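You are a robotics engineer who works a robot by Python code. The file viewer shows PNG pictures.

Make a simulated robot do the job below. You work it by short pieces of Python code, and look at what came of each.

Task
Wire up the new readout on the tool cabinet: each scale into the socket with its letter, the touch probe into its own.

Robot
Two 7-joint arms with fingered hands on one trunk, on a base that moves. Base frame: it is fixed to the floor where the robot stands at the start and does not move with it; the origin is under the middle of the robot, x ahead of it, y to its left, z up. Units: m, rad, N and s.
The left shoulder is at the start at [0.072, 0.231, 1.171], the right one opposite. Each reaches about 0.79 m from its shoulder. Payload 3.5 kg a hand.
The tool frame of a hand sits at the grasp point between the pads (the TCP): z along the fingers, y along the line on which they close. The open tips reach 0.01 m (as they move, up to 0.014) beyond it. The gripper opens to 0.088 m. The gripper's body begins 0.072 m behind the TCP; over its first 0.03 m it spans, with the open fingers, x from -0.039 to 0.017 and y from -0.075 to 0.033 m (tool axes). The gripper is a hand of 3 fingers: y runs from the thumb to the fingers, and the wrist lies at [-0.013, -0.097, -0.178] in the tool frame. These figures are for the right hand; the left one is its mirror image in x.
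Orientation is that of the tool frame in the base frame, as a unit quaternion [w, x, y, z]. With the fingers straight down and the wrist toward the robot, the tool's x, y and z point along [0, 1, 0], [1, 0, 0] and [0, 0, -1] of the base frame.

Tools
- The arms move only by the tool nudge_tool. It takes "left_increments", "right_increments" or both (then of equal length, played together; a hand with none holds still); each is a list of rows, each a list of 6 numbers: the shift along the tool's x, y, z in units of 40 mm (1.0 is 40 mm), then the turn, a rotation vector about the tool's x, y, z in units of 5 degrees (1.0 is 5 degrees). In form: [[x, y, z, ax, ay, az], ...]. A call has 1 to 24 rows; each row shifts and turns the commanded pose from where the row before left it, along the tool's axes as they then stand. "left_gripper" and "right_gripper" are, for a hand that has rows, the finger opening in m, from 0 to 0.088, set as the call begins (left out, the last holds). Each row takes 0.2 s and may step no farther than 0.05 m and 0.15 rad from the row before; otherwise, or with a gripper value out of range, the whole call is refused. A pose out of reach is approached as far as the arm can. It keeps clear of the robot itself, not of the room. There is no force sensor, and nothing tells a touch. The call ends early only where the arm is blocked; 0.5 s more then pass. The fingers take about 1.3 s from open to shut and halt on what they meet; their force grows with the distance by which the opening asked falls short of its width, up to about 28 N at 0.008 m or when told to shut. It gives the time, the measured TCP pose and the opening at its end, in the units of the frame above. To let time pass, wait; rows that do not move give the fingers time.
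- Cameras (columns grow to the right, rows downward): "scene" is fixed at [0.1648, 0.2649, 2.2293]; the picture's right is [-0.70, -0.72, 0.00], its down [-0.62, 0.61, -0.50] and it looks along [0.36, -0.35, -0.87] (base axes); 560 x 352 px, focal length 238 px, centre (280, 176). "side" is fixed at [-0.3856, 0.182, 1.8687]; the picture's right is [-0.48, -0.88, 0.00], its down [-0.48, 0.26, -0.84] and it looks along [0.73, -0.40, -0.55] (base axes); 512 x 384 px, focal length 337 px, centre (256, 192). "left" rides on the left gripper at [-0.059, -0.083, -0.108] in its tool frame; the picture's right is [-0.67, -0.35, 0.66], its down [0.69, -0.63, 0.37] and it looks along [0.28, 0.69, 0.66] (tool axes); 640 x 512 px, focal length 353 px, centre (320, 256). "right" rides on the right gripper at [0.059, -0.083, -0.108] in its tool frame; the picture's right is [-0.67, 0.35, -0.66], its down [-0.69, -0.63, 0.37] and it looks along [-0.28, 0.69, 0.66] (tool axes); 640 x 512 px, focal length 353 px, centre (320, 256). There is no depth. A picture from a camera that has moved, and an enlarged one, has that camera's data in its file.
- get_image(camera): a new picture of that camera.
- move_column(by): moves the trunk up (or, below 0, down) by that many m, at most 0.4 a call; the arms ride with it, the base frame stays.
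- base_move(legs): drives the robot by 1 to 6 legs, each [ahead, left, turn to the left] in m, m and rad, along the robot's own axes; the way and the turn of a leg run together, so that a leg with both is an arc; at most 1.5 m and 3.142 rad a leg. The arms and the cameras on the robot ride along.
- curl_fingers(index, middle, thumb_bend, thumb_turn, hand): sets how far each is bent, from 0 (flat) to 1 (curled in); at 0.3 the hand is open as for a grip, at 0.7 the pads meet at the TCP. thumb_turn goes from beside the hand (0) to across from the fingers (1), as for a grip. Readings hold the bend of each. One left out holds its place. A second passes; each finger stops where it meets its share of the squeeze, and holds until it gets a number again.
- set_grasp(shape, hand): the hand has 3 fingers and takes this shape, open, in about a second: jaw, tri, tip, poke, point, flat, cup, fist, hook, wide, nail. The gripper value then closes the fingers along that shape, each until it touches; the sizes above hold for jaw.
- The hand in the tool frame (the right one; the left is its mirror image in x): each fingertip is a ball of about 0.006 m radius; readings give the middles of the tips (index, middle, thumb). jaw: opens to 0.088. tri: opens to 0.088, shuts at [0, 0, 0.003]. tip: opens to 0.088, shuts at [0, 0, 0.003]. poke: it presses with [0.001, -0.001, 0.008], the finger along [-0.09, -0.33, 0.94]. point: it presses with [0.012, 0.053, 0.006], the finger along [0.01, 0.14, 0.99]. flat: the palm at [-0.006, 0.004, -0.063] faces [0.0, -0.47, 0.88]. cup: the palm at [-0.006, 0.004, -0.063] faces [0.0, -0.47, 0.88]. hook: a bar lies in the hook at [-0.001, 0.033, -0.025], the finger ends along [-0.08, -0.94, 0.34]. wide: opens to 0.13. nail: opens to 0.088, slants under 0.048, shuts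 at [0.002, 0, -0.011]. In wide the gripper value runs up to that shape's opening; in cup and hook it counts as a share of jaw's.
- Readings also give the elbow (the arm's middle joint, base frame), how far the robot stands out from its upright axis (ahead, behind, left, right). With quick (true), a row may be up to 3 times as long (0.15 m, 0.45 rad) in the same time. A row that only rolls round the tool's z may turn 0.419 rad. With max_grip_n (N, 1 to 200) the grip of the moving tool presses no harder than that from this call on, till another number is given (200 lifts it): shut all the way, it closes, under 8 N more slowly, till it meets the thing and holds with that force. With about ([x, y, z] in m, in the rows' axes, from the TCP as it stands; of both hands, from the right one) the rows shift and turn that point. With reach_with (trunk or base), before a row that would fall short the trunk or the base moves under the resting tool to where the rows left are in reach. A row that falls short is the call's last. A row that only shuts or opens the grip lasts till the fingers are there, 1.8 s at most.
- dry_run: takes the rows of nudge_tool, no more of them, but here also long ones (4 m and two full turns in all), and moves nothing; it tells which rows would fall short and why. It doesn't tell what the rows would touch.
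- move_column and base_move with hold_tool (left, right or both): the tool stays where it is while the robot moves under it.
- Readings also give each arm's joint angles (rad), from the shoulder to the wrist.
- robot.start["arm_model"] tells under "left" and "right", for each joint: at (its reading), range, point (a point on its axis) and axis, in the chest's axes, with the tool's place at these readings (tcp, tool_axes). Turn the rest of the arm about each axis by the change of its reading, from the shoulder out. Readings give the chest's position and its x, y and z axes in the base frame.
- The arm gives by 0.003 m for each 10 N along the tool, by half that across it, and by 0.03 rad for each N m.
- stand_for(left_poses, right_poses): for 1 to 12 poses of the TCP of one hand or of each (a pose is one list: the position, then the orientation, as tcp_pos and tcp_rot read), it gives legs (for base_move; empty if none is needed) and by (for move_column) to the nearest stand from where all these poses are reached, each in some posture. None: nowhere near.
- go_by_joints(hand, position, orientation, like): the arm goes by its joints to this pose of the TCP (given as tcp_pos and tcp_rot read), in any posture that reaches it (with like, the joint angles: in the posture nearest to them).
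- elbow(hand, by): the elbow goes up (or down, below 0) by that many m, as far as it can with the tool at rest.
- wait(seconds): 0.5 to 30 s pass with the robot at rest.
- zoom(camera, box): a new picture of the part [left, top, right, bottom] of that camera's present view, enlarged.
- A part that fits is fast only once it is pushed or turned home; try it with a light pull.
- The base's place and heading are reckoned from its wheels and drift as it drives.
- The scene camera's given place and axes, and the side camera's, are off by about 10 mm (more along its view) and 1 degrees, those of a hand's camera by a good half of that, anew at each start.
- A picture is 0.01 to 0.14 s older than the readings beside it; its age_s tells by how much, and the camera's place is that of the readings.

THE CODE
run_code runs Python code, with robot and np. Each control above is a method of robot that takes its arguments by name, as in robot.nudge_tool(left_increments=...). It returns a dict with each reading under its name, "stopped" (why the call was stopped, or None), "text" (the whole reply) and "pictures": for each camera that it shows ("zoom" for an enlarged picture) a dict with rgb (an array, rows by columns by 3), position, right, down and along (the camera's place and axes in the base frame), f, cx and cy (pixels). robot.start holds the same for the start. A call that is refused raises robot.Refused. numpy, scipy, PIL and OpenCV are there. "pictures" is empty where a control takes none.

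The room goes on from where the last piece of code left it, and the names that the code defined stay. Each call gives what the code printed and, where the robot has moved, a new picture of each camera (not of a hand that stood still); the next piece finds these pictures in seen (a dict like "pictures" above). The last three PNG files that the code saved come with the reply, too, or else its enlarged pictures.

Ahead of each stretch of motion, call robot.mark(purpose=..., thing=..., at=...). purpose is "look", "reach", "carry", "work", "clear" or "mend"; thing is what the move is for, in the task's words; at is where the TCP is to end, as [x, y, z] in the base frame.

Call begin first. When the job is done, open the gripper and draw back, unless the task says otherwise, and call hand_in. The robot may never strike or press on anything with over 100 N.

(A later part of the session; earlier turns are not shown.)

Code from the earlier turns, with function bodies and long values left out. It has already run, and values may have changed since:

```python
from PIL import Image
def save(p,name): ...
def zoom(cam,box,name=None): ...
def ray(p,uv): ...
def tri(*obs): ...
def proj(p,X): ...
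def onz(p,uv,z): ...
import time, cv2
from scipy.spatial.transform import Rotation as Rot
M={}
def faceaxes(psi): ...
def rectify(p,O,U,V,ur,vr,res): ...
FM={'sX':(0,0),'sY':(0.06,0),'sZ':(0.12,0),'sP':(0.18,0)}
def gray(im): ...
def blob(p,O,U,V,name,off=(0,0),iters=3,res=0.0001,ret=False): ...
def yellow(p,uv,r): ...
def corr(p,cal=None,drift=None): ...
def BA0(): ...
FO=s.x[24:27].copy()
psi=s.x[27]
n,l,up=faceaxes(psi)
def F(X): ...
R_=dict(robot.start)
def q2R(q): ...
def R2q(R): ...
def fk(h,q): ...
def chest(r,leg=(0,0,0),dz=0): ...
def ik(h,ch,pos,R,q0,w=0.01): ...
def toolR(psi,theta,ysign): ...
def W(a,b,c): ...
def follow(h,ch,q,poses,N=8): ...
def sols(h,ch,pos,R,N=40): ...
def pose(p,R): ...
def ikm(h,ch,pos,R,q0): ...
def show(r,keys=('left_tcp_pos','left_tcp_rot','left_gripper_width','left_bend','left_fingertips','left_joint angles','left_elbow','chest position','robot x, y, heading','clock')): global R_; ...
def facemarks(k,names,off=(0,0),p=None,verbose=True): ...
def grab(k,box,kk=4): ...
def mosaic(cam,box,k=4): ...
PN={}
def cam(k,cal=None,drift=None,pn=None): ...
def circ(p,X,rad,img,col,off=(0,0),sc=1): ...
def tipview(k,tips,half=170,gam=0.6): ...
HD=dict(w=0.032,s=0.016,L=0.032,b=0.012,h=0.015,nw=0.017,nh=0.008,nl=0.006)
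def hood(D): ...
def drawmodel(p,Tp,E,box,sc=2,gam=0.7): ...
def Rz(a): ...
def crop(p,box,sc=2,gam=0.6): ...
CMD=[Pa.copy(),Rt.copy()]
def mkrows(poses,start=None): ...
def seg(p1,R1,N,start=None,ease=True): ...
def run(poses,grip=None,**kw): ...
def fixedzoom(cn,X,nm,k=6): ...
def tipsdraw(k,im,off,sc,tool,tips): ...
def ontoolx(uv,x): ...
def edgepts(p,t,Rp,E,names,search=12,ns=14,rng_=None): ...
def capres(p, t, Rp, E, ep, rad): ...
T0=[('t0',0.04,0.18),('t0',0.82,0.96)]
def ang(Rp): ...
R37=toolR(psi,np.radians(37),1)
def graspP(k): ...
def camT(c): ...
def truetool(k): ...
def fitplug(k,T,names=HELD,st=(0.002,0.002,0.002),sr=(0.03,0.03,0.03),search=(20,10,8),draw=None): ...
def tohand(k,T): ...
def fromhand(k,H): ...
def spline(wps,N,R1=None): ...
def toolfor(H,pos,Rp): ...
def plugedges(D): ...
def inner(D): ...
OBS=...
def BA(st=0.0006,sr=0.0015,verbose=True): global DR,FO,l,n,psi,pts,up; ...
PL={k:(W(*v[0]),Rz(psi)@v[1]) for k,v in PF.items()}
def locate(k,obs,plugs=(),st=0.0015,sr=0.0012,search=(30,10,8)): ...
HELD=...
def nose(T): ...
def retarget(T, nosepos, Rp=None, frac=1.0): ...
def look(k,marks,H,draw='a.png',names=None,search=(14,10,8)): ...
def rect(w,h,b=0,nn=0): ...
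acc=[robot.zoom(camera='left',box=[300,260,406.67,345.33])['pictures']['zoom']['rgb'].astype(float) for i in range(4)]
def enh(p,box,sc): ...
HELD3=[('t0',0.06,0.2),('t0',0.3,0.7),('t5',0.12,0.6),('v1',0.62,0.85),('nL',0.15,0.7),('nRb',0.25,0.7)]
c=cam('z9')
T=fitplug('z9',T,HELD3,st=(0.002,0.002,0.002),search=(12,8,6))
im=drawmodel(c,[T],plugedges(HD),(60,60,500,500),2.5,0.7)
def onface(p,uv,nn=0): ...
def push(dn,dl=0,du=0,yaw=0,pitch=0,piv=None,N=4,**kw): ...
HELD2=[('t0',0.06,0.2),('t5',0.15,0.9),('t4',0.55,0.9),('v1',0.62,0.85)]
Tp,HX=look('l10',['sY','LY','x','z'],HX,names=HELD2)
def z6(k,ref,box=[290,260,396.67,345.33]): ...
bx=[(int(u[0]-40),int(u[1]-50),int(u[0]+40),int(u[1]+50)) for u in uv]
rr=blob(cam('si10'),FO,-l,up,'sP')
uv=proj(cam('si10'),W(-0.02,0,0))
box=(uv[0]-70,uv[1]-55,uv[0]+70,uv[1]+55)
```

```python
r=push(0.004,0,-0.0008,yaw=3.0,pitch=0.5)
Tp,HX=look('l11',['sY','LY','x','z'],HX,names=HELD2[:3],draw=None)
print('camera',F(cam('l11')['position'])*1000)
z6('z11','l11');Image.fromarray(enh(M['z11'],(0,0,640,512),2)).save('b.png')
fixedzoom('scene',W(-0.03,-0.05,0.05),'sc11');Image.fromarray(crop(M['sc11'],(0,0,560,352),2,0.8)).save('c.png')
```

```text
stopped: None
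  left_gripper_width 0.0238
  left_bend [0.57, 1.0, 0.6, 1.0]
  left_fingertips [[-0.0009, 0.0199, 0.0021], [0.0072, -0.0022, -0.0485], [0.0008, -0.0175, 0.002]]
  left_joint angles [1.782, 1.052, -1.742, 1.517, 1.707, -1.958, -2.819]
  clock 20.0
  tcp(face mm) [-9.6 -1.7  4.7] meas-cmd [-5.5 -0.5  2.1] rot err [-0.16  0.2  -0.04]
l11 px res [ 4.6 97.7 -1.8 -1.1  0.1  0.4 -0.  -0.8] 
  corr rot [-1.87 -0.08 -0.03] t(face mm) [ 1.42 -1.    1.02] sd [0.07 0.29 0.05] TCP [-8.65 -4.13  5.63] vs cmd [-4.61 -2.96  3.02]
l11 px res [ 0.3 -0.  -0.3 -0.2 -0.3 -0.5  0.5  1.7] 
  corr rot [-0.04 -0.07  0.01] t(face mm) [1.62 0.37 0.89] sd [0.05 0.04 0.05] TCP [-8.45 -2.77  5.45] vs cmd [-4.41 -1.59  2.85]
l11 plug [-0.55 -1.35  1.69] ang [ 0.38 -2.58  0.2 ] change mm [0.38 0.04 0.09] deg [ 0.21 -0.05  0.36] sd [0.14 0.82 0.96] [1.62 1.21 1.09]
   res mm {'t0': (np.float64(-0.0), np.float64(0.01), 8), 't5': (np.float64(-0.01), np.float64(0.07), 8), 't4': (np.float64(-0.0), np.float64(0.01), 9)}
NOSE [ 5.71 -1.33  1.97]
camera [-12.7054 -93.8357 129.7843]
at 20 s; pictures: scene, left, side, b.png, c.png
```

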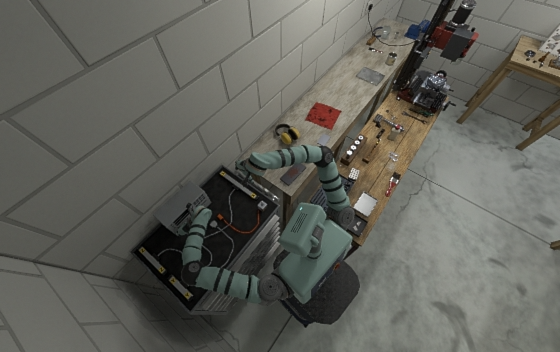

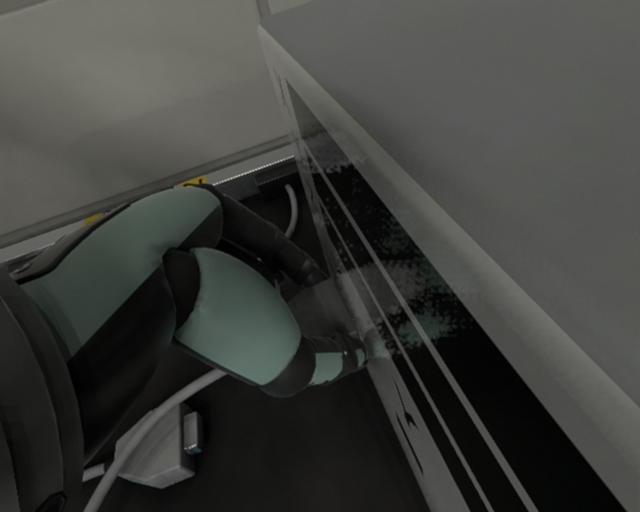

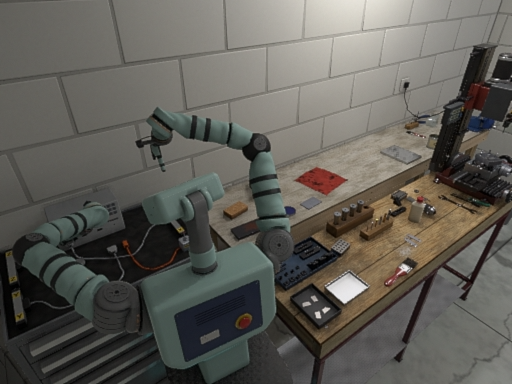

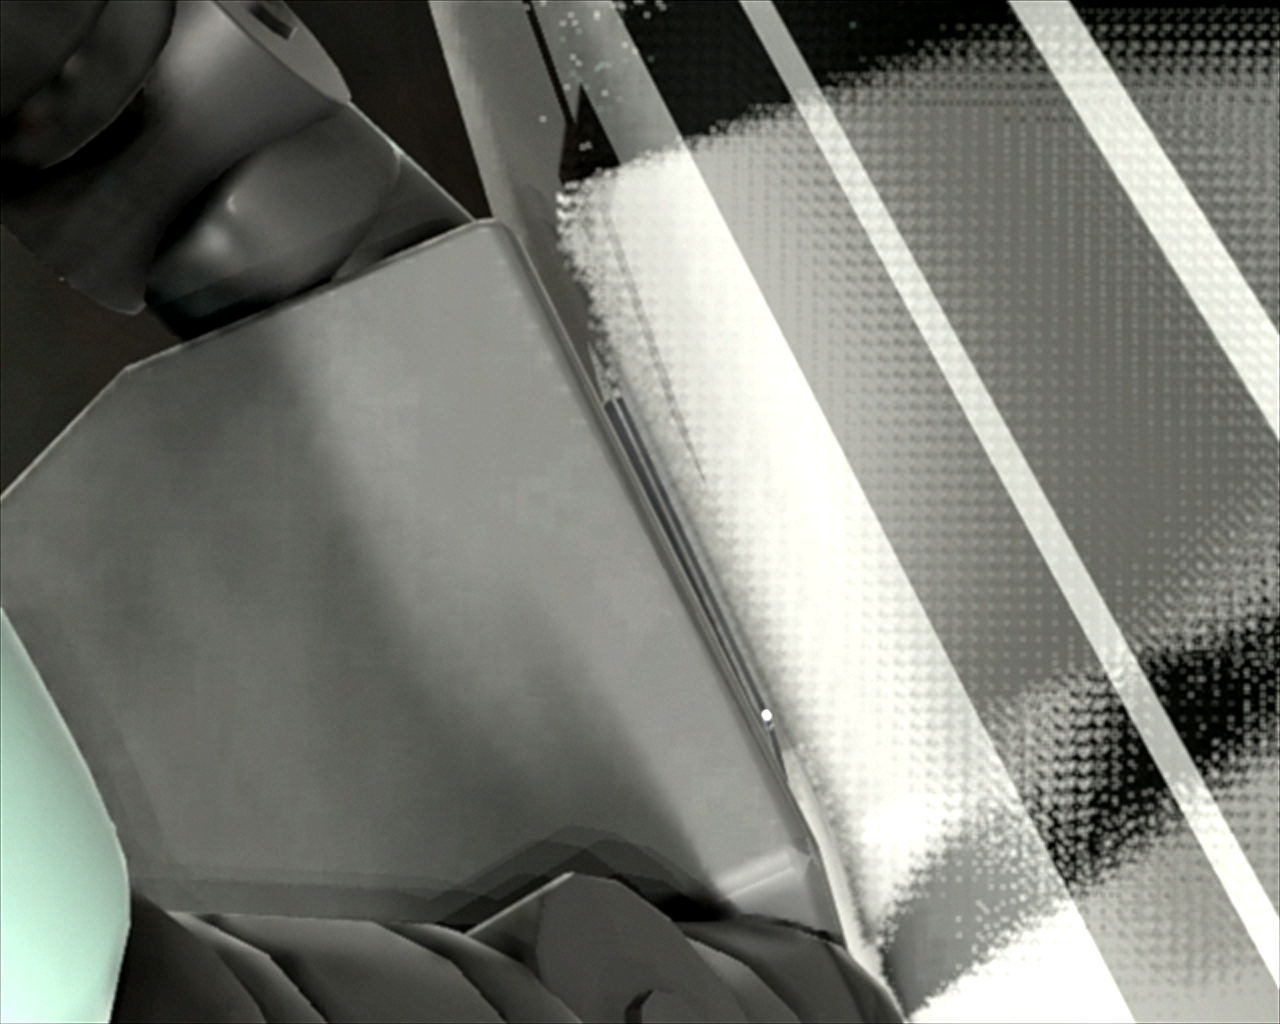

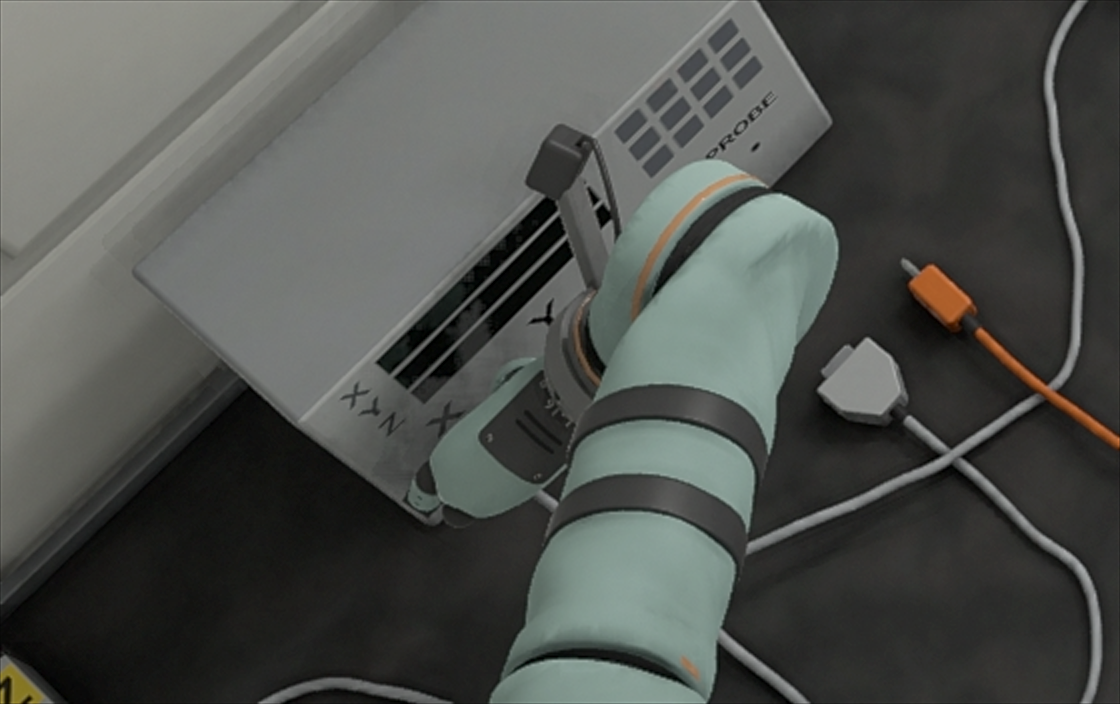

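```python
r=push(0.0025,0,-0.0002,N=3)
Tp,HX=look('l12',['sY','LY','x','z'],HX,names=HELD2[:3],draw=None)
print('camera',F(cam('l12')['position'])*1000)
z6('z12','l12');Image.fromarray(enh(M['z12'],(0,0,640,512),2)).save('b.png')
fixedzoom('side',W(-0.06,-0.08,-0.02),'si12');rr=blob(cam('si12'),FO,-l,up,'sP');print((rr[1]-FM['sP'])*1000)
uv=proj(cam('si12'),W(-0.02,0,0));box=(uv[0]-70,uv[1]-55,uv[0]+70,uv[1]+55)
Image.fromarray(np.hstack([drawmodel(cam('si12'),[],{},box,5,0.7),drawmodel(cam('si12'),[(W(0.0003,0,0),Rz(psi))],plugedges(HD),box,5,0.7)])).save('c.png')
```

```text
stopped: None
  left_gripper_width 0.0231
  left_bend [0.57, 1.0, 0.6, 1.0]
  left_fingertips [[0.0009, 0.0206, 0.0034], [0.0072, -0.0022, -0.0485], [0.0041, -0.0174, 0.0024]]
  left_joint angles [1.78, 1.044, -1.737, 1.499, 1.705, -1.955, -2.829]
  clock 21.0
  tcp(face mm) [-7.6 -1.9  5.8] meas-cmd [-6.  -0.7  3.4] rot err [-0.16  0.2  -0.04]
l12 px res [-0.   0.2 -0.3 -0.4 -0.3 -0.7  1.2  5.4] 
  corr rot [-0.07  0.01 -0.08] t(face mm) [ 0.69  1.79 -0.82] sd [0.06 0.04 0.05] TCP [-5.95 -3.02  5.79] vs cmd [-4.41 -1.84  3.38]
l12 px res [-0.   0.2 -0.3 -0.4 -0.3 -0.7  1.1  5. ] 
  corr rot [-0.06  0.01 -0.07] t(face mm) [ 0.68  1.79 -0.81] sd [0.06 0.04 0.05] TCP [-5.95 -3.01  5.79] vs cmd [-4.41 -1.84  3.39]
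l12 plug [ 0.09 -1.53  2.  ] ang [ 0.43 -2.11 -0.1 ] change mm [-1.86  0.07  0.05] deg [ 0.03  0.54 -0.27] sd [0.14 0.83 0.98] [1.63 1.2  1.05]
   res mm {'t0': (np.float64(0.06), np.float64(0.25), 10), 't5': (np.float64(-0.0), np.float64(0.09), 8), 't4': (np.float64(-0.01), np.float64(0.01), 8)}
NOSE [ 6.35 -1.54  2.23]
camera [-10.4004 -94.1086 130.0964]
[-0.0531  0.0029]
at 21 s; pictures: scene, side, b.png, c.png
```

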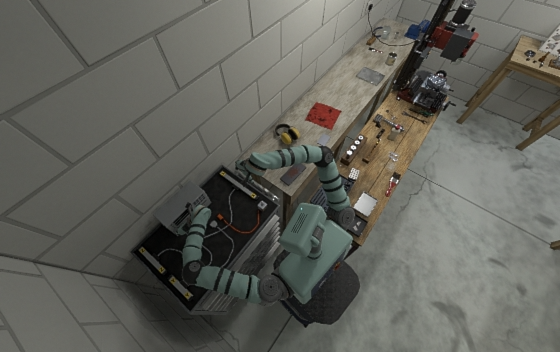

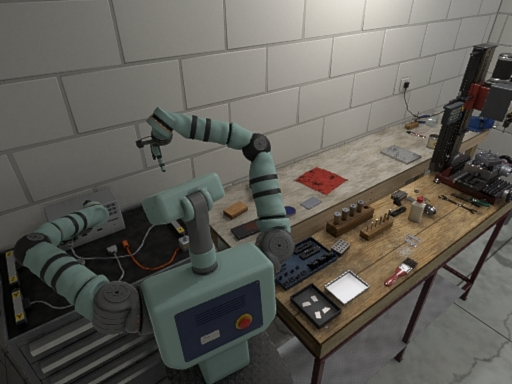

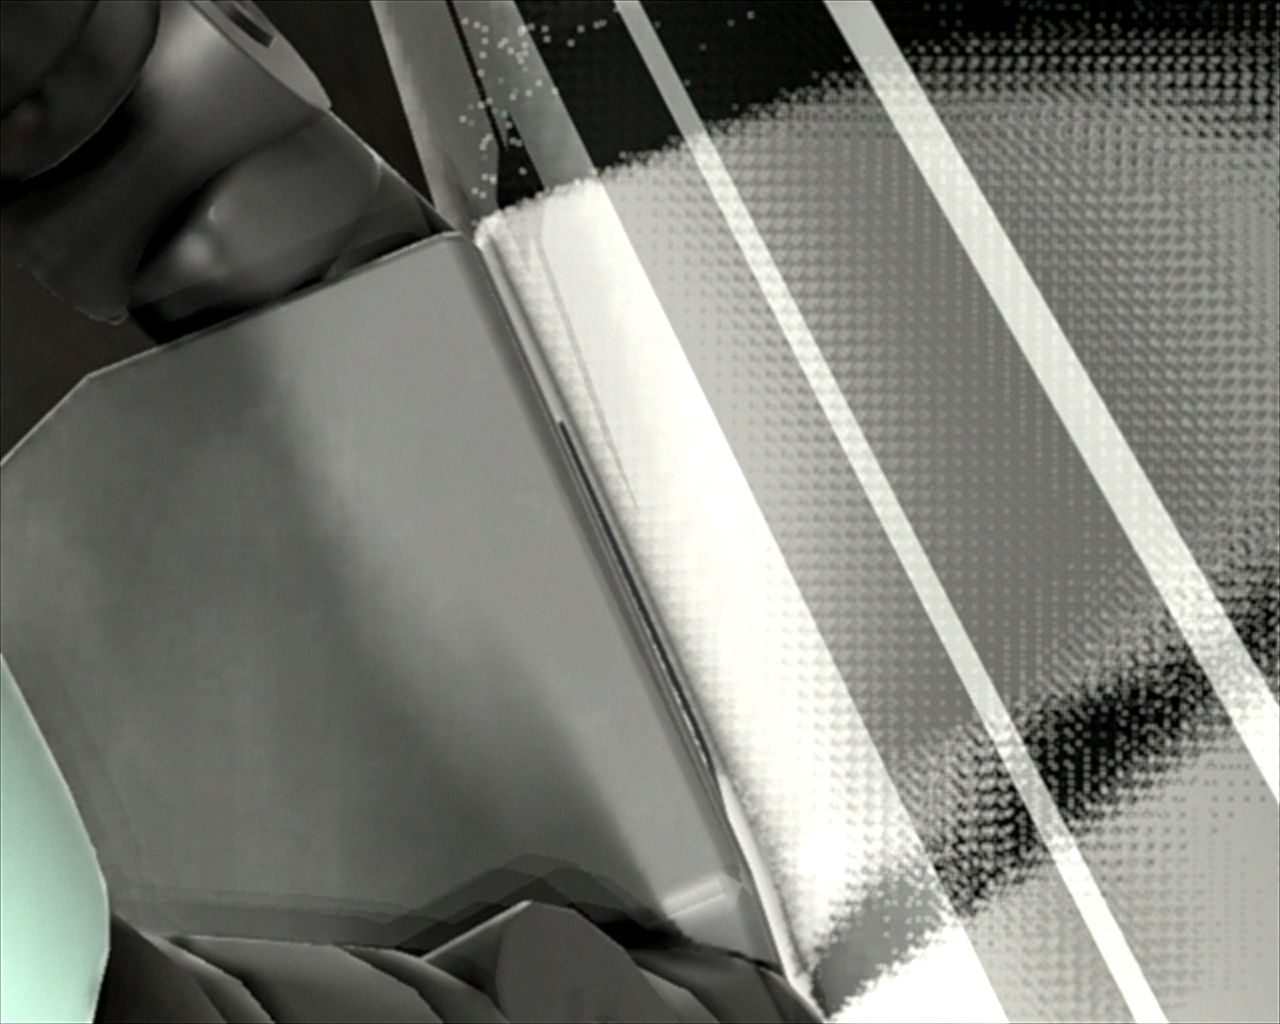

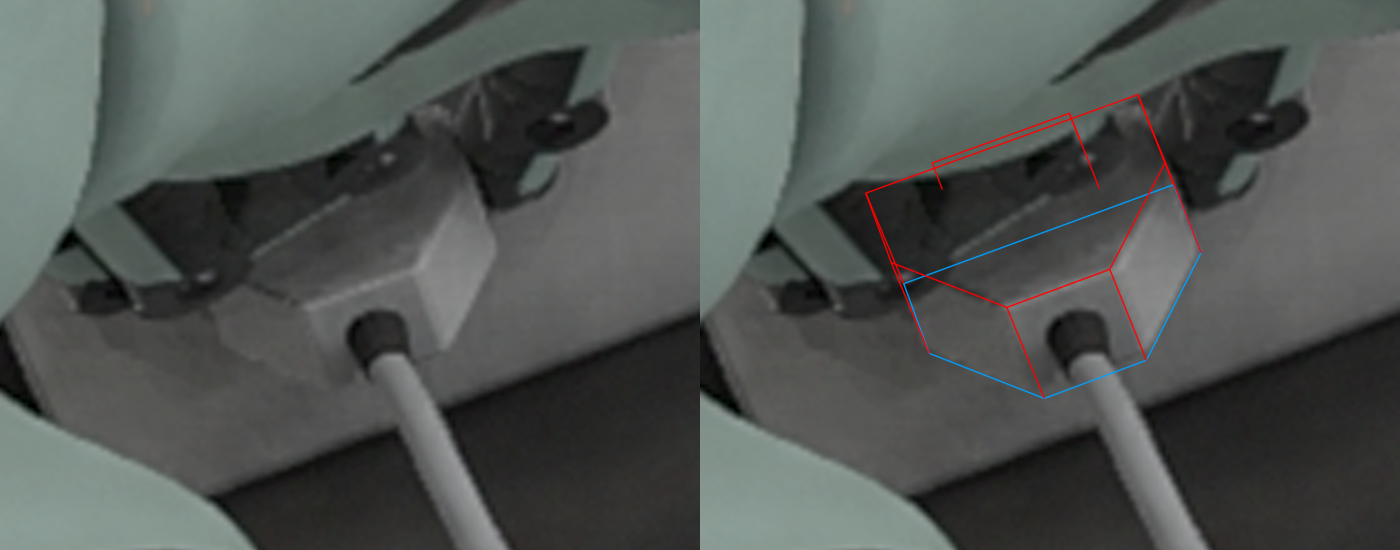

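```python
print(F(CMD[0])*1000,np.degrees(Rot.from_matrix(CMD[1]@R37.T).as_rotvec()))
Rp_=Rot.from_rotvec(up*np.radians(-3.5)+l*np.radians(-0.5)).as_matrix()@CMD[1]
robot.mark(purpose='work',thing="light pull on X scale's plug",at=[float(v) for v in W(-0.012,-0.0006,0.0055)])
r=run(seg(W(-0.012,-0.0006,0.0055),Rp_,5))
HXp=(HX[0]+CMD[1].T@n*0.004,HX[1])
grab('l13',[160,0,640,512]);o=facemarks('l13',['sY','LY','x','z'],verbose=False);locate('l13',o);o=facemarks('l13',['sY','LY','x','z'],p=cam('l13'),verbose=False);locate('l13',o)
Tq=fitplug('l13',(W(0,0,0),Rz(psi)),HELD2[:3],st=(0.002,0.0003,0.0003),search=(14,10,8),draw='a.png')
```

```text
[-1.5402 -1.1753  2.4043] [0.8888 4.8747 3.7537]
stopped: None
  left_gripper_width 0.0235
  left_bend [0.57, 1.0, 0.58, 1.0]
  left_fingertips [[-0.0002, 0.0201, 0.0024], [0.0072, -0.0022, -0.0485], [-0.0007, -0.0185, 0.0016]]
  left_joint angles [1.778, 1.103, -1.731, 1.599, 1.648, -1.927, -2.84]
  clock 22.2
  tcp(face mm) [-10.3  -0.1   5.3] meas-cmd [ 1.7  0.5 -0.2] rot err [-0.18 -0.12 -0.15]
l13 px res [ 0.2 -0.1  0.1  0.1  0.1  0.3 -0.5 -0.4] 
  corr rot [ 0.01 -0.06  0.09] t(face mm) [0.29 0.49 1.26] sd [0.05 0.04 0.04] TCP [-9.52 -2.25  4.98] vs cmd [ 2.48 -1.65 -0.52]
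l13 px res [ 0.2 -0.   0.1  0.   0.1  0.3 -0.4 -0.4] 
  corr rot [-0.01 -0.06  0.09] t(face mm) [0.29 0.48 1.25] sd [0.05 0.04 0.04] TCP [-9.52 -2.25  4.97] vs cmd [ 2.48 -1.65 -0.53]
l13 plug [ 0.92 -0.03 -0.  ] ang [ 0.2   0.82 -0.02] change mm [ 0.92 -0.03 -0.  ] deg [ 0.2   0.82 -0.02] sd [0.14 0.23 0.25] [1.46 1.3  1.06]
   res mm {'t0': (np.float64(-0.01), np.float64(0.09), 10), 't5': (np.float64(-0.02), np.float64(0.03), 4), 't4': (np.float64(0.01), np.float64(0.04), 10)}
at 22 s; pictures: scene, left, side, a.png
```

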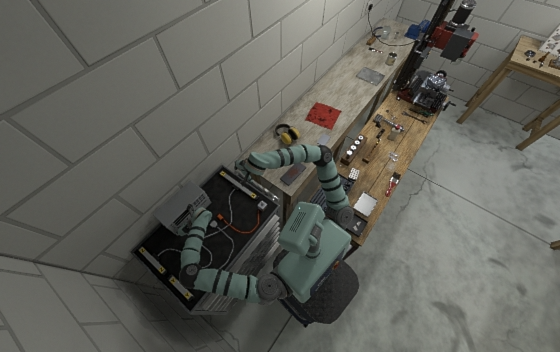

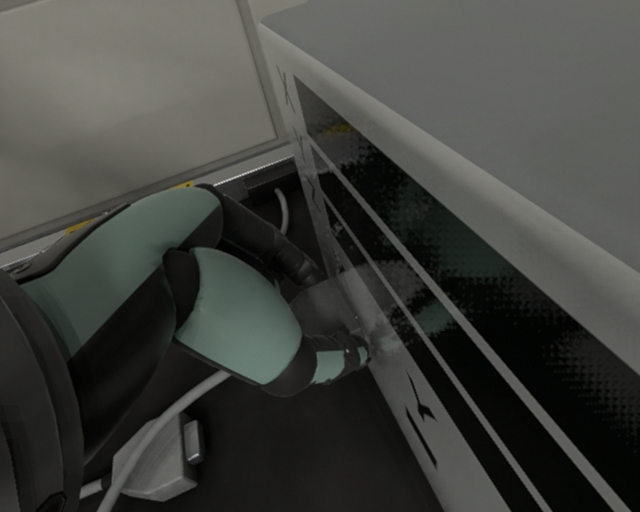

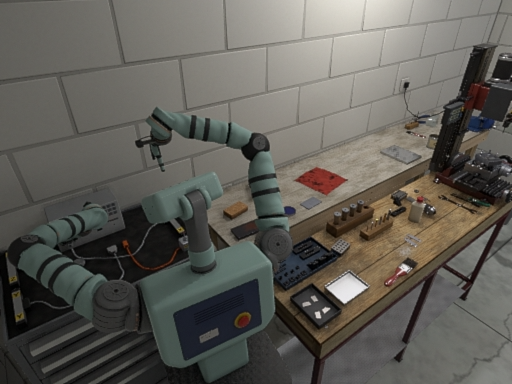

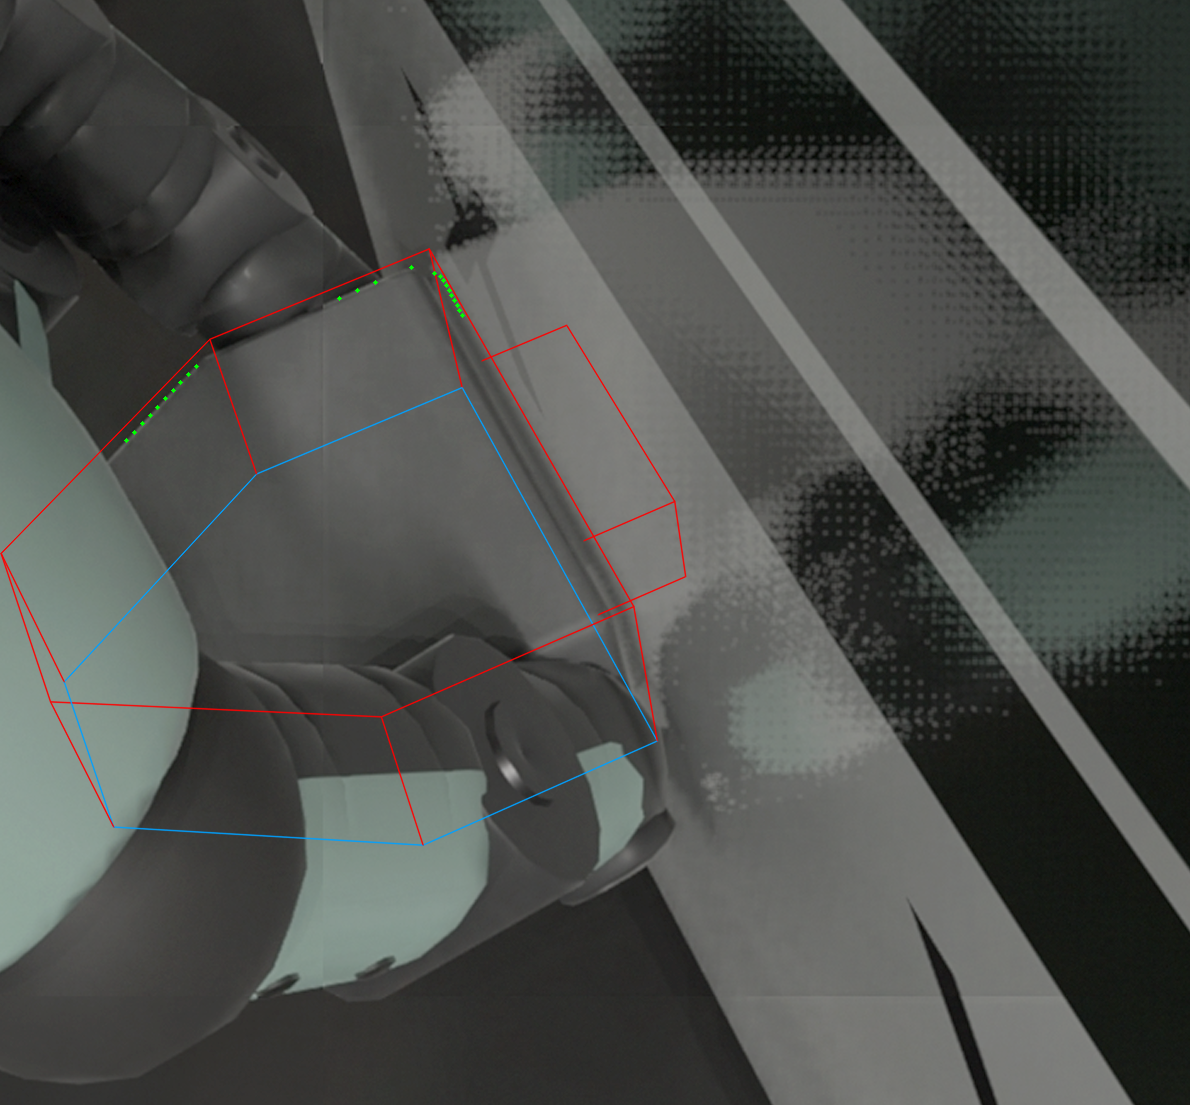

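```python
R39=toolR(psi,np.radians(39),1)
robot.mark(purpose='clear',thing="X scale's plug",at=[float(v) for v in W(-0.012,-0.0006,0.0055)])
r=run([(CMD[0].copy(),CMD[1].copy())],0.043)
print(R_['left_gripper_width'])
if R_['left_gripper_width']>0.036:
    robot.mark(purpose='reach',thing="Y scale's plug",at=[float(v) for v in W(-0.1073,-0.1265,-0.03)])
    r=run(spline([W(-0.026,-0.002,0.028),W(-0.07,-0.06,0.04),W(-0.105,-0.12,0.017),W(-0.109,-0.1265,-0.002)],13,R39))
    grab('m1',[160,0,640,512])
    fixedzoom('side',W(-0.1,-0.06,-0.02),'si_m1',5);fixedzoom('scene',W(-0.1,-0.06,-0.02),'sc_m1',5)
    Image.fromarray(crop(M['si_m1'],(0,0,512,384),2,0.8)).save('b.png');Image.fromarray(crop(M['sc_m1'],(0,0,560,352),2,0.8)).save('c.png')
    Image.fromarray(drawmodel(cam('m1'),[PL['Y'],PL['Z'],(W(0.0003,0,0),Rz(psi))],plugedges(HD),(0,200,1920,2048),0.75)).save('a.png')
```

```text
stopped: None
  left_gripper_width 0.0427
  left_bend [0.5, 0.94, 0.5, 1.0]
  left_fingertips [[0.0004, 0.0268, 0.0044], [0.0067, -0.0035, -0.0417], [0.0, -0.0294, 0.0028]]
  left_joint angles [1.778, 1.103, -1.731, 1.602, 1.649, -1.927, -2.841]
  clock 23.5
  tcp(face mm) [-12.6  -0.6   4.8] meas-cmd [-0.6 -0.  -0.7] rot err [-0.08 -0.01 -0.12]
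0.0427
stopped: None
  left_gripper_width 0.043
  left_bend [0.5, 0.93, 0.5, 1.0]
  left_fingertips [[0.0004, 0.0268, 0.0044], [0.0082, -0.0027, -0.041], [0.0, -0.0294, 0.0028]]
  left_joint angles [1.97, 0.871, -1.874, 1.93, 1.946, -2.161, -2.155]
  clock 26.6
  tcp(face mm) [-110.9 -127.7   -0.8] meas-cmd [-1.9 -1.2  1.2] rot err [-0.03  0.49  0.15]
at 27 s; pictures: scene, left, side, b.png, c.png, a.png
```

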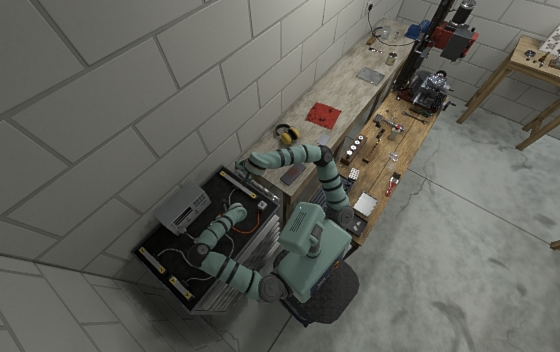

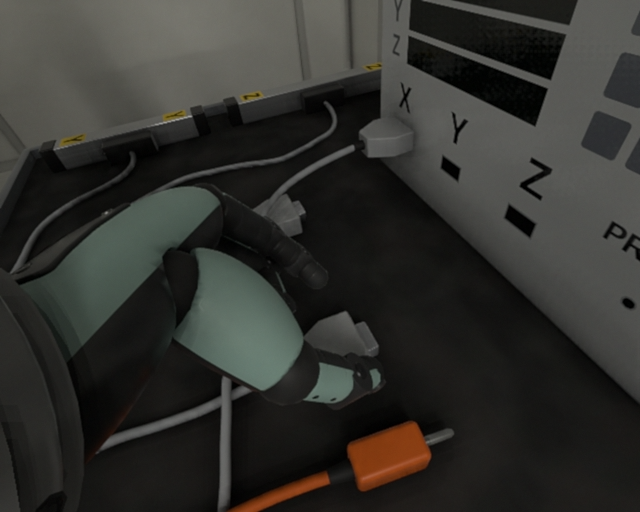

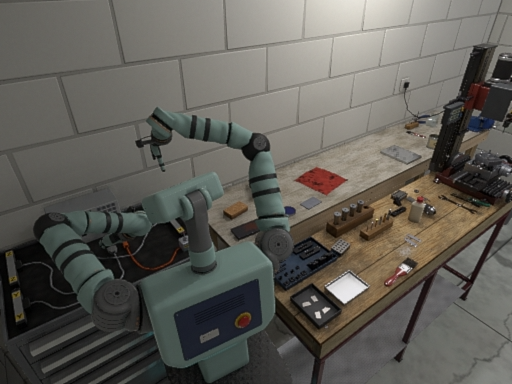

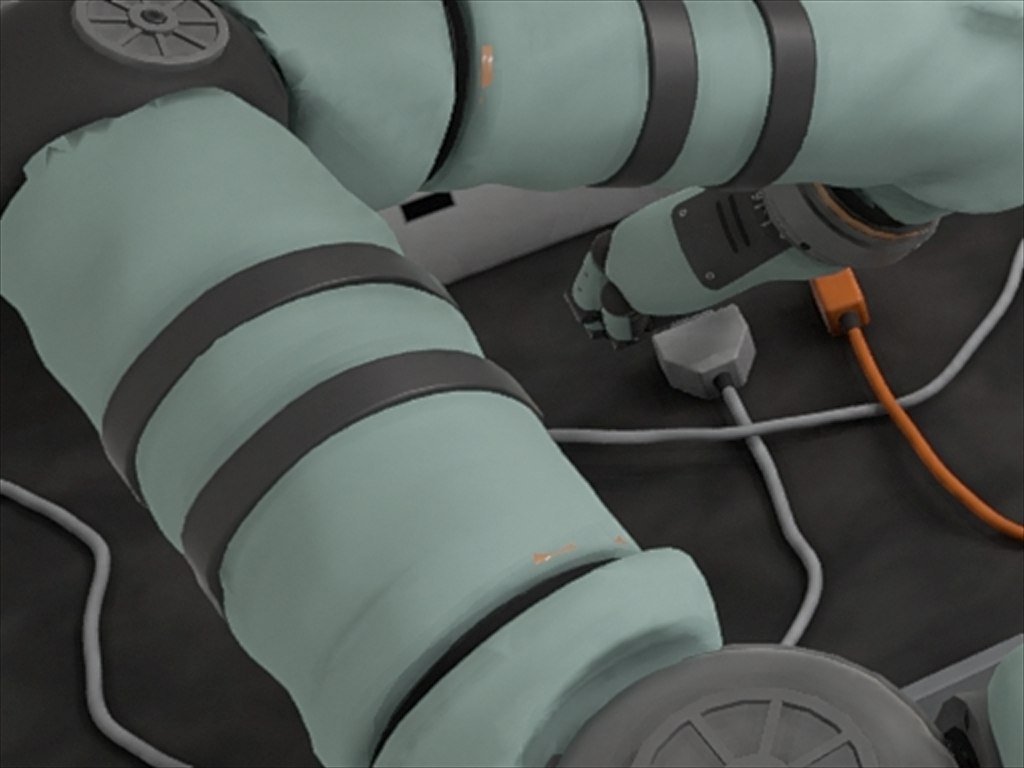

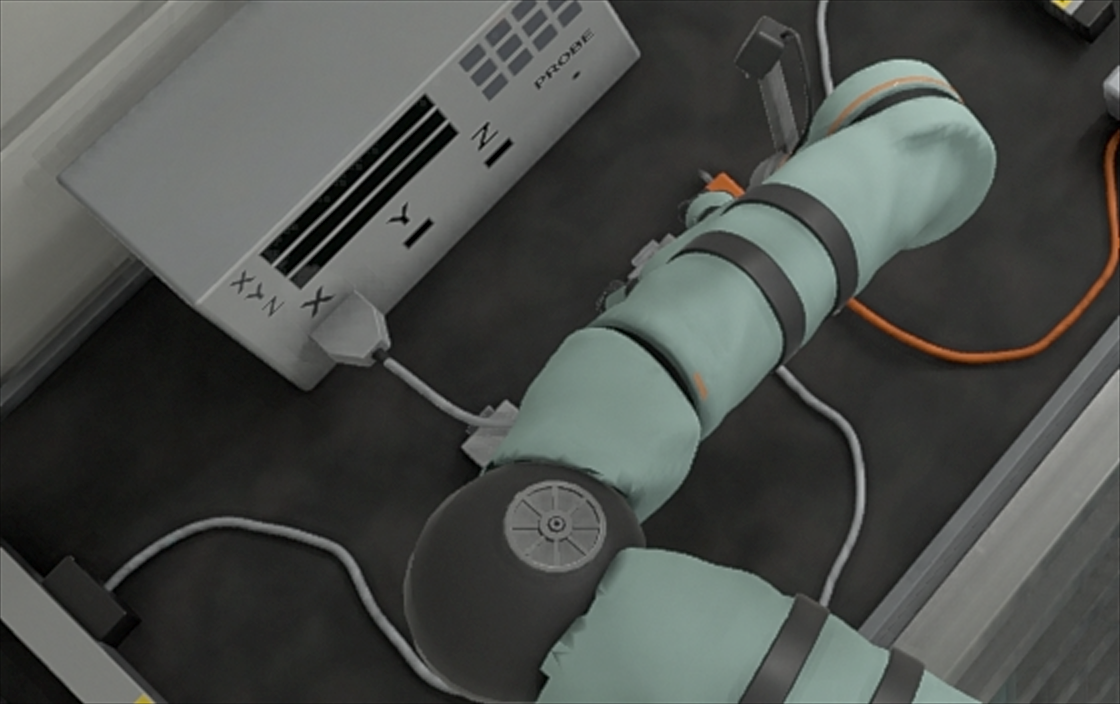

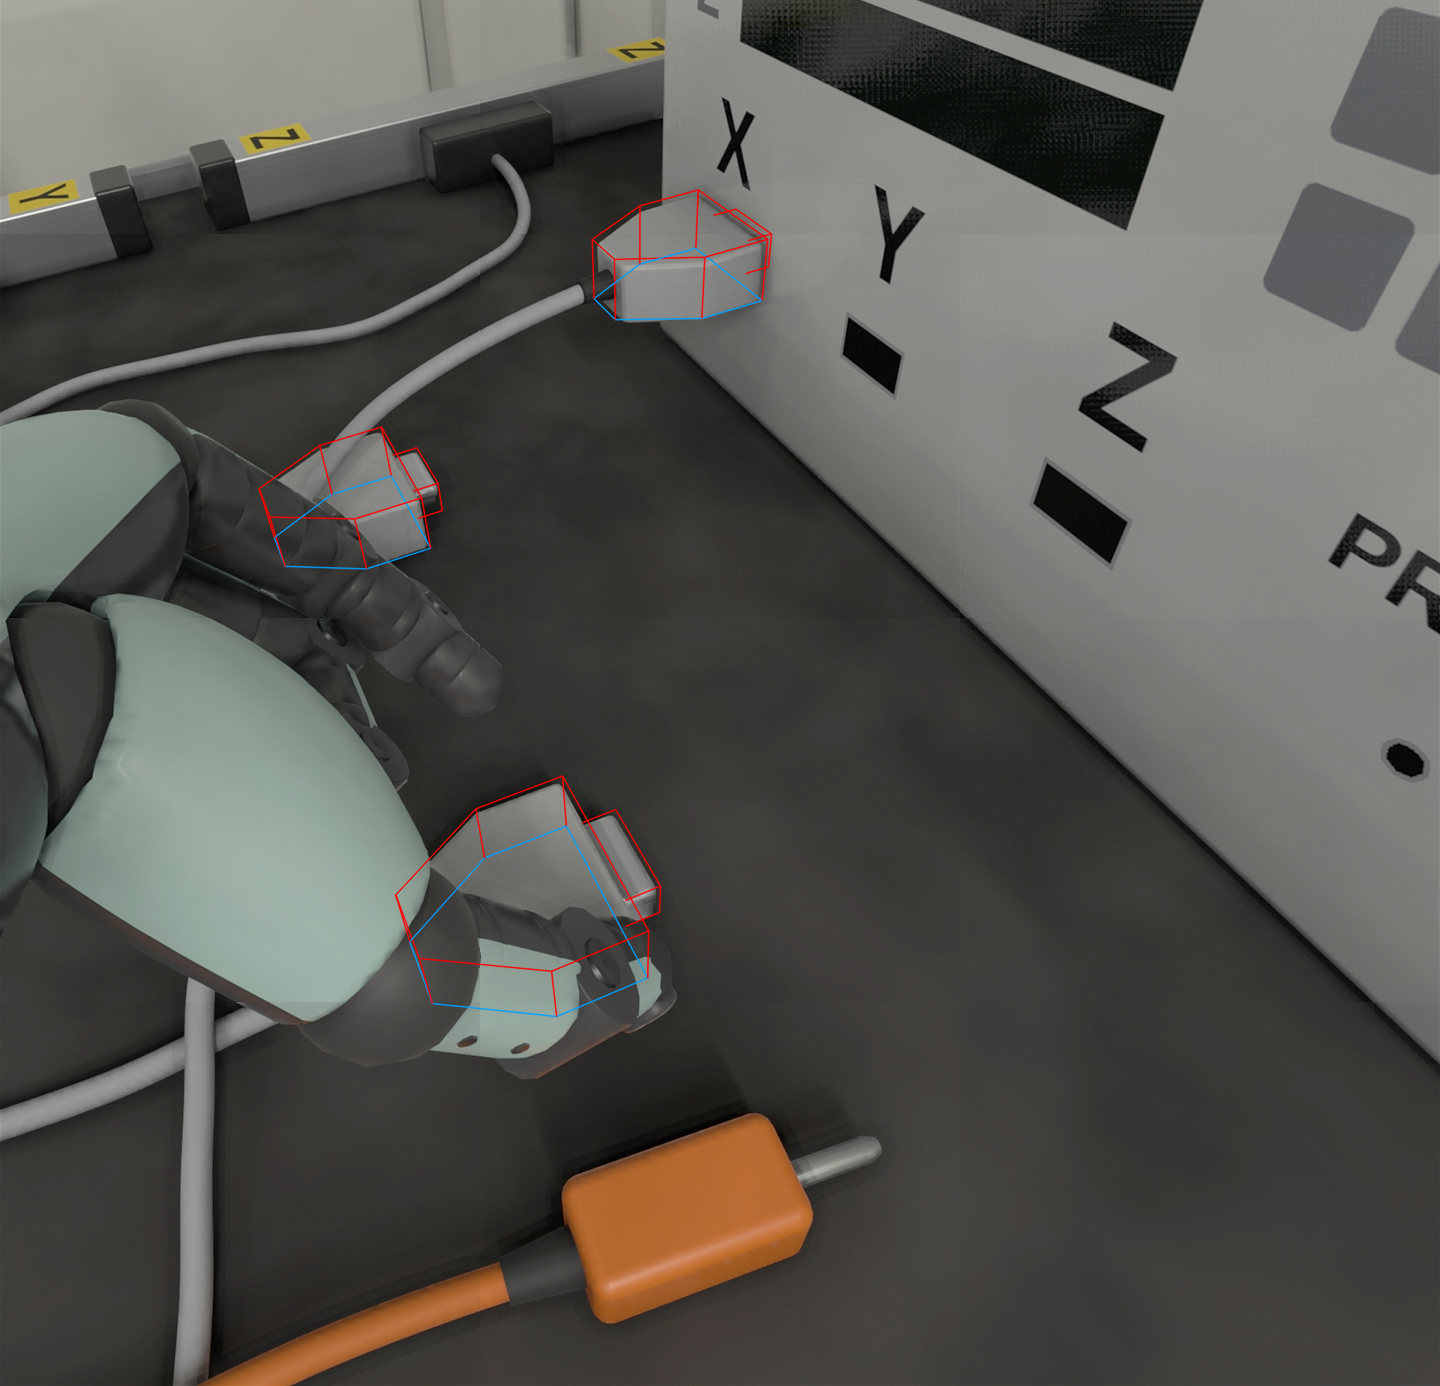

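```python
mk=['sY','sZ','sP','LX','LY','LZ','k00']
o=facemarks('m1',mk,verbose=False);locate('m1',o);o=facemarks('m1',mk,p=cam('m1'));locate('m1',o)
OBS+=o
PF={k:(F(v[0]),Rz(-psi)@v[1]) for k,v in PL.items()};print(FO,np.degrees(psi))
BA(verbose=False)
PL={k:(W(*v[0]),Rz(psi)@v[1]) for k,v in PF.items()}
print('TCP',F(truetool('m1')[0])*1000,'cmd',F(CMD[0])*1000)
TY=fitplug('m1',PL['Y'],[T0[0],('t5',0.15,0.9),('t4',0.55,0.9),'nf',('nL',0.45,0.8)],st=(0.002,0.002,0.0001),sr=(0.003,0.003,0.03),search=(12,10,8))
```

```text
m1 px res [  -0.4    0.    -0.    -0.1    0.9    0.    -0.3   -0.4    0.3   -0.4    1.3   -1.1 -272.    69.7] 
  corr rot [ 0.09 -0.28  0.07] t(face mm) [ 0.53 -0.08 -0.23] sd [0.13 0.1  0.32] TCP [-109.11 -128.62   -2.13] vs cmd [-0.11 -2.12 -0.13]
m1 sY [1161.1  673.6] [0.07 0.07] 164.2 [18.05  9.09]
m1 sZ [1437.5  883.3] [-0.   -0.02] 165.5 [18.19  9.09]
m1 sP [1873.5 1213.9] [-0.06 -0.07] 16.4 [4.06 3.87]
m1 LX [980.7 391.9] [0.67 0.25] 105.2 [12.61 16.7 ]
m1 LY [1190.7  512. ] [0.39 0.2 ] 83.0 [10.87 15.69]
m1 LZ [1499.9  717.3] [0.19 0.07] 106.9 [11.57 20.1 ]
m1 k00 [1778.3  543.3] [ 0.07 -0.02] 195.4 [13.91 13.93]
m1 px res [-0.   0.2  0.1 -0.   0.1 -0.  -0.3 -0.2 -0.   0.   0.4 -0.5 -0.3  0.4] 
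  corr rot [ 0.01 -0.04  0.07] t(face mm) [ 0.37 -0.18  0.42] sd [0.09 0.07 0.12] TCP [-109.27 -128.72   -1.49] vs cmd [-0.27 -2.22  0.51]
[0.8249 0.3519 0.999 ] 7.395408525133075
face [0.8248 0.3517 0.9992] 7.33 sd [0.001  0.0011 0.0026 0.0026] drift [-0.0003  0.0018 -0.0027] pitch 0.05805434600164702 0.05804316756098077 0.05806688277119549 n offs mm [0.3733 0.3018 0.3874]
left cal [-0.2781  0.0239  0.5654] [-0.0025  0.0018 -0.0064] sd [0.064  0.0865 0.1164] [0.0011 0.0012 0.0026]
TCP [-109.1858 -128.6171   -1.656 ] cmd [-108.7377 -126.4245   -2.1534]
m1 plug [ -95.02 -127.09  -34.46] ang [0.21 0.03 0.22] change mm [-0.04 -0.04  0.  ] deg [-0.01  0.01  0.07] sd [0.04 0.08 0.1 ] [0.17 0.17 0.2 ]
   res mm {'t0': (np.float64(-0.02), np.float64(0.08), 10), 't5': (np.float64(-0.0), np.float64(0.03), 10), 't4': (np.float64(0.0), np.float64(0.02), 10), 'nf': (np.float64(0.01), np.float64(0.01), 10), 'nL': (np.float64(0.0), np.float64(0.02), 10)}
at 27 s; pictures: none, as the robot has not moved
```

```python
R39=toolR(psi,np.radians(39),1)
r=run(seg(W(-0.1069,-0.1263,-0.0305),R39,5))
def seeat(k,marks):
    grab(k,[160,0,640,512]);o=facemarks(k,marks,verbose=False);locate(k,o);o=facemarks(k,marks,p=cam(k),verbose=False);locate(k,o)
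seeat('m2',['sY','sZ','LY','LZ','LX'])
rel=(F(truetool('m2')[0])-F(PL['Y'][0]))*1000;print('rel',rel)
if abs(rel[0]+12.2)<1.8 and abs(rel[1]+1.2)<2.5 and abs(rel[2]-4.8)<1.8:
    r=run([(CMD[0].copy(),CMD[1].copy())]*2,0.0)
    seeat('m3',['sY','sZ','LY','LZ','LX'])
    Tp=fitplug('m3',PL['Y'],HELD,st=(0.002,0.002,0.0002),sr=(0.01,0.01,0.03),search=(14,10,8),draw='a.png');HY=tohand('m3',Tp)
```

```text
stopped: None
  left_gripper_width 0.0431
  left_bend [0.5, 0.93, 0.5, 1.0]
  left_fingertips [[0.0004, 0.0268, 0.0044], [0.0082, -0.0027, -0.041], [0.0, -0.0294, 0.0028]]
  left_joint angles [1.908, 0.84, -1.887, 1.909, 1.873, -2.135, -2.129]
  clock 27.9
  tcp(face mm) [-107.6 -127.   -29.1] meas-cmd [-0.7 -0.7  1.4] rot err [-0.03 -0.12  0.32]
m2 px res [ 0.   0.2 -0.1 -0.1  0.1  0.2  0.  -0.   0.  -0.2] 
  corr rot [ 0.02  0.01 -0.01] t(face mm) [1.81 0.43 0.89] sd [0.18 0.14 0.16] TCP [-106.32 -128.35  -29.78] vs cmd [ 0.58 -2.05  0.72]
m2 px res [-0.   0.3  0.  -0.1  0.1  0.3 -0.1 -0.1  0.  -0.4] 
  corr rot [ 0.02  0.   -0.01] t(face mm) [1.84 0.46 0.87] sd [0.18 0.14 0.16] TCP [-106.29 -128.33  -29.8 ] vs cmd [ 0.61 -2.03  0.7 ]
rel [-11.3202  -1.2806   4.6633]
stopped: None
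  left_gripper_width 0.0252
  left_bend [0.56, 0.93, 0.57, 1.0]
  left_fingertips [[-0.0012, 0.0198, 0.0032], [0.0082, -0.0027, -0.041], [-0.001, -0.0217, 0.0033]]
  left_joint angles [1.908, 0.841, -1.887, 1.909, 1.873, -2.136, -2.131]
  clock 28.8
  tcp(face mm) [-107.6 -126.5  -28.8] meas-cmd [-0.7 -0.2  1.7] rot err [-0.03 -0.12  0.32]
m3 px res [-0.   0.2 -0.  -0.1  0.   0.1 -0.   0.   0.1 -0.3] 
  corr rot [ 0.02  0.01 -0.01] t(face mm) [1.8  0.41 0.8 ] sd [0.18 0.14 0.16] TCP [-106.3  -127.86  -29.56] vs cmd [ 0.6  -1.56  0.94]
m3 px res [-0.1  0.1  0.  -0.2  0.   0.2 -0.   0.1  0.1 -0.3] 
  corr rot [ 0.03  0.   -0.01] t(face mm) [1.82 0.44 0.76] sd [0.18 0.14 0.16] TCP [-106.28 -127.83  -29.6 ] vs cmd [ 0.62 -1.53  0.9 ]
m3 plug [ -94.79 -128.19  -34.43] ang [ 0.14 -0.51 -0.83] change mm [ 0.18 -1.15  0.03] deg [-0.08 -0.53 -0.98] sd [0.07 0.16 0.19] [0.49 0.35 0.18]
   res mm {'t0': (np.float64(0.0), np.float64(0.04), 10), 't5': (np.float64(-0.02), np.float64(0.05), 10), 't4': (np.float64(0.0), np.float64(0.03), 10), 'v1': (np.float64(-0.02), np.float64(0.01), 10), 'nf': (np.float64(-0.01), np.float64(0.01), 10), 'nL': (np.float64(0.04), np.float64(0.01), 10), 'nRb': (np.float64(0.95), np.float64(0.0), 1), 'nv': (np.float64(0.09), np.float64(0.04), 4)}
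at 29 s; pictures: scene, left, side, a.png
```

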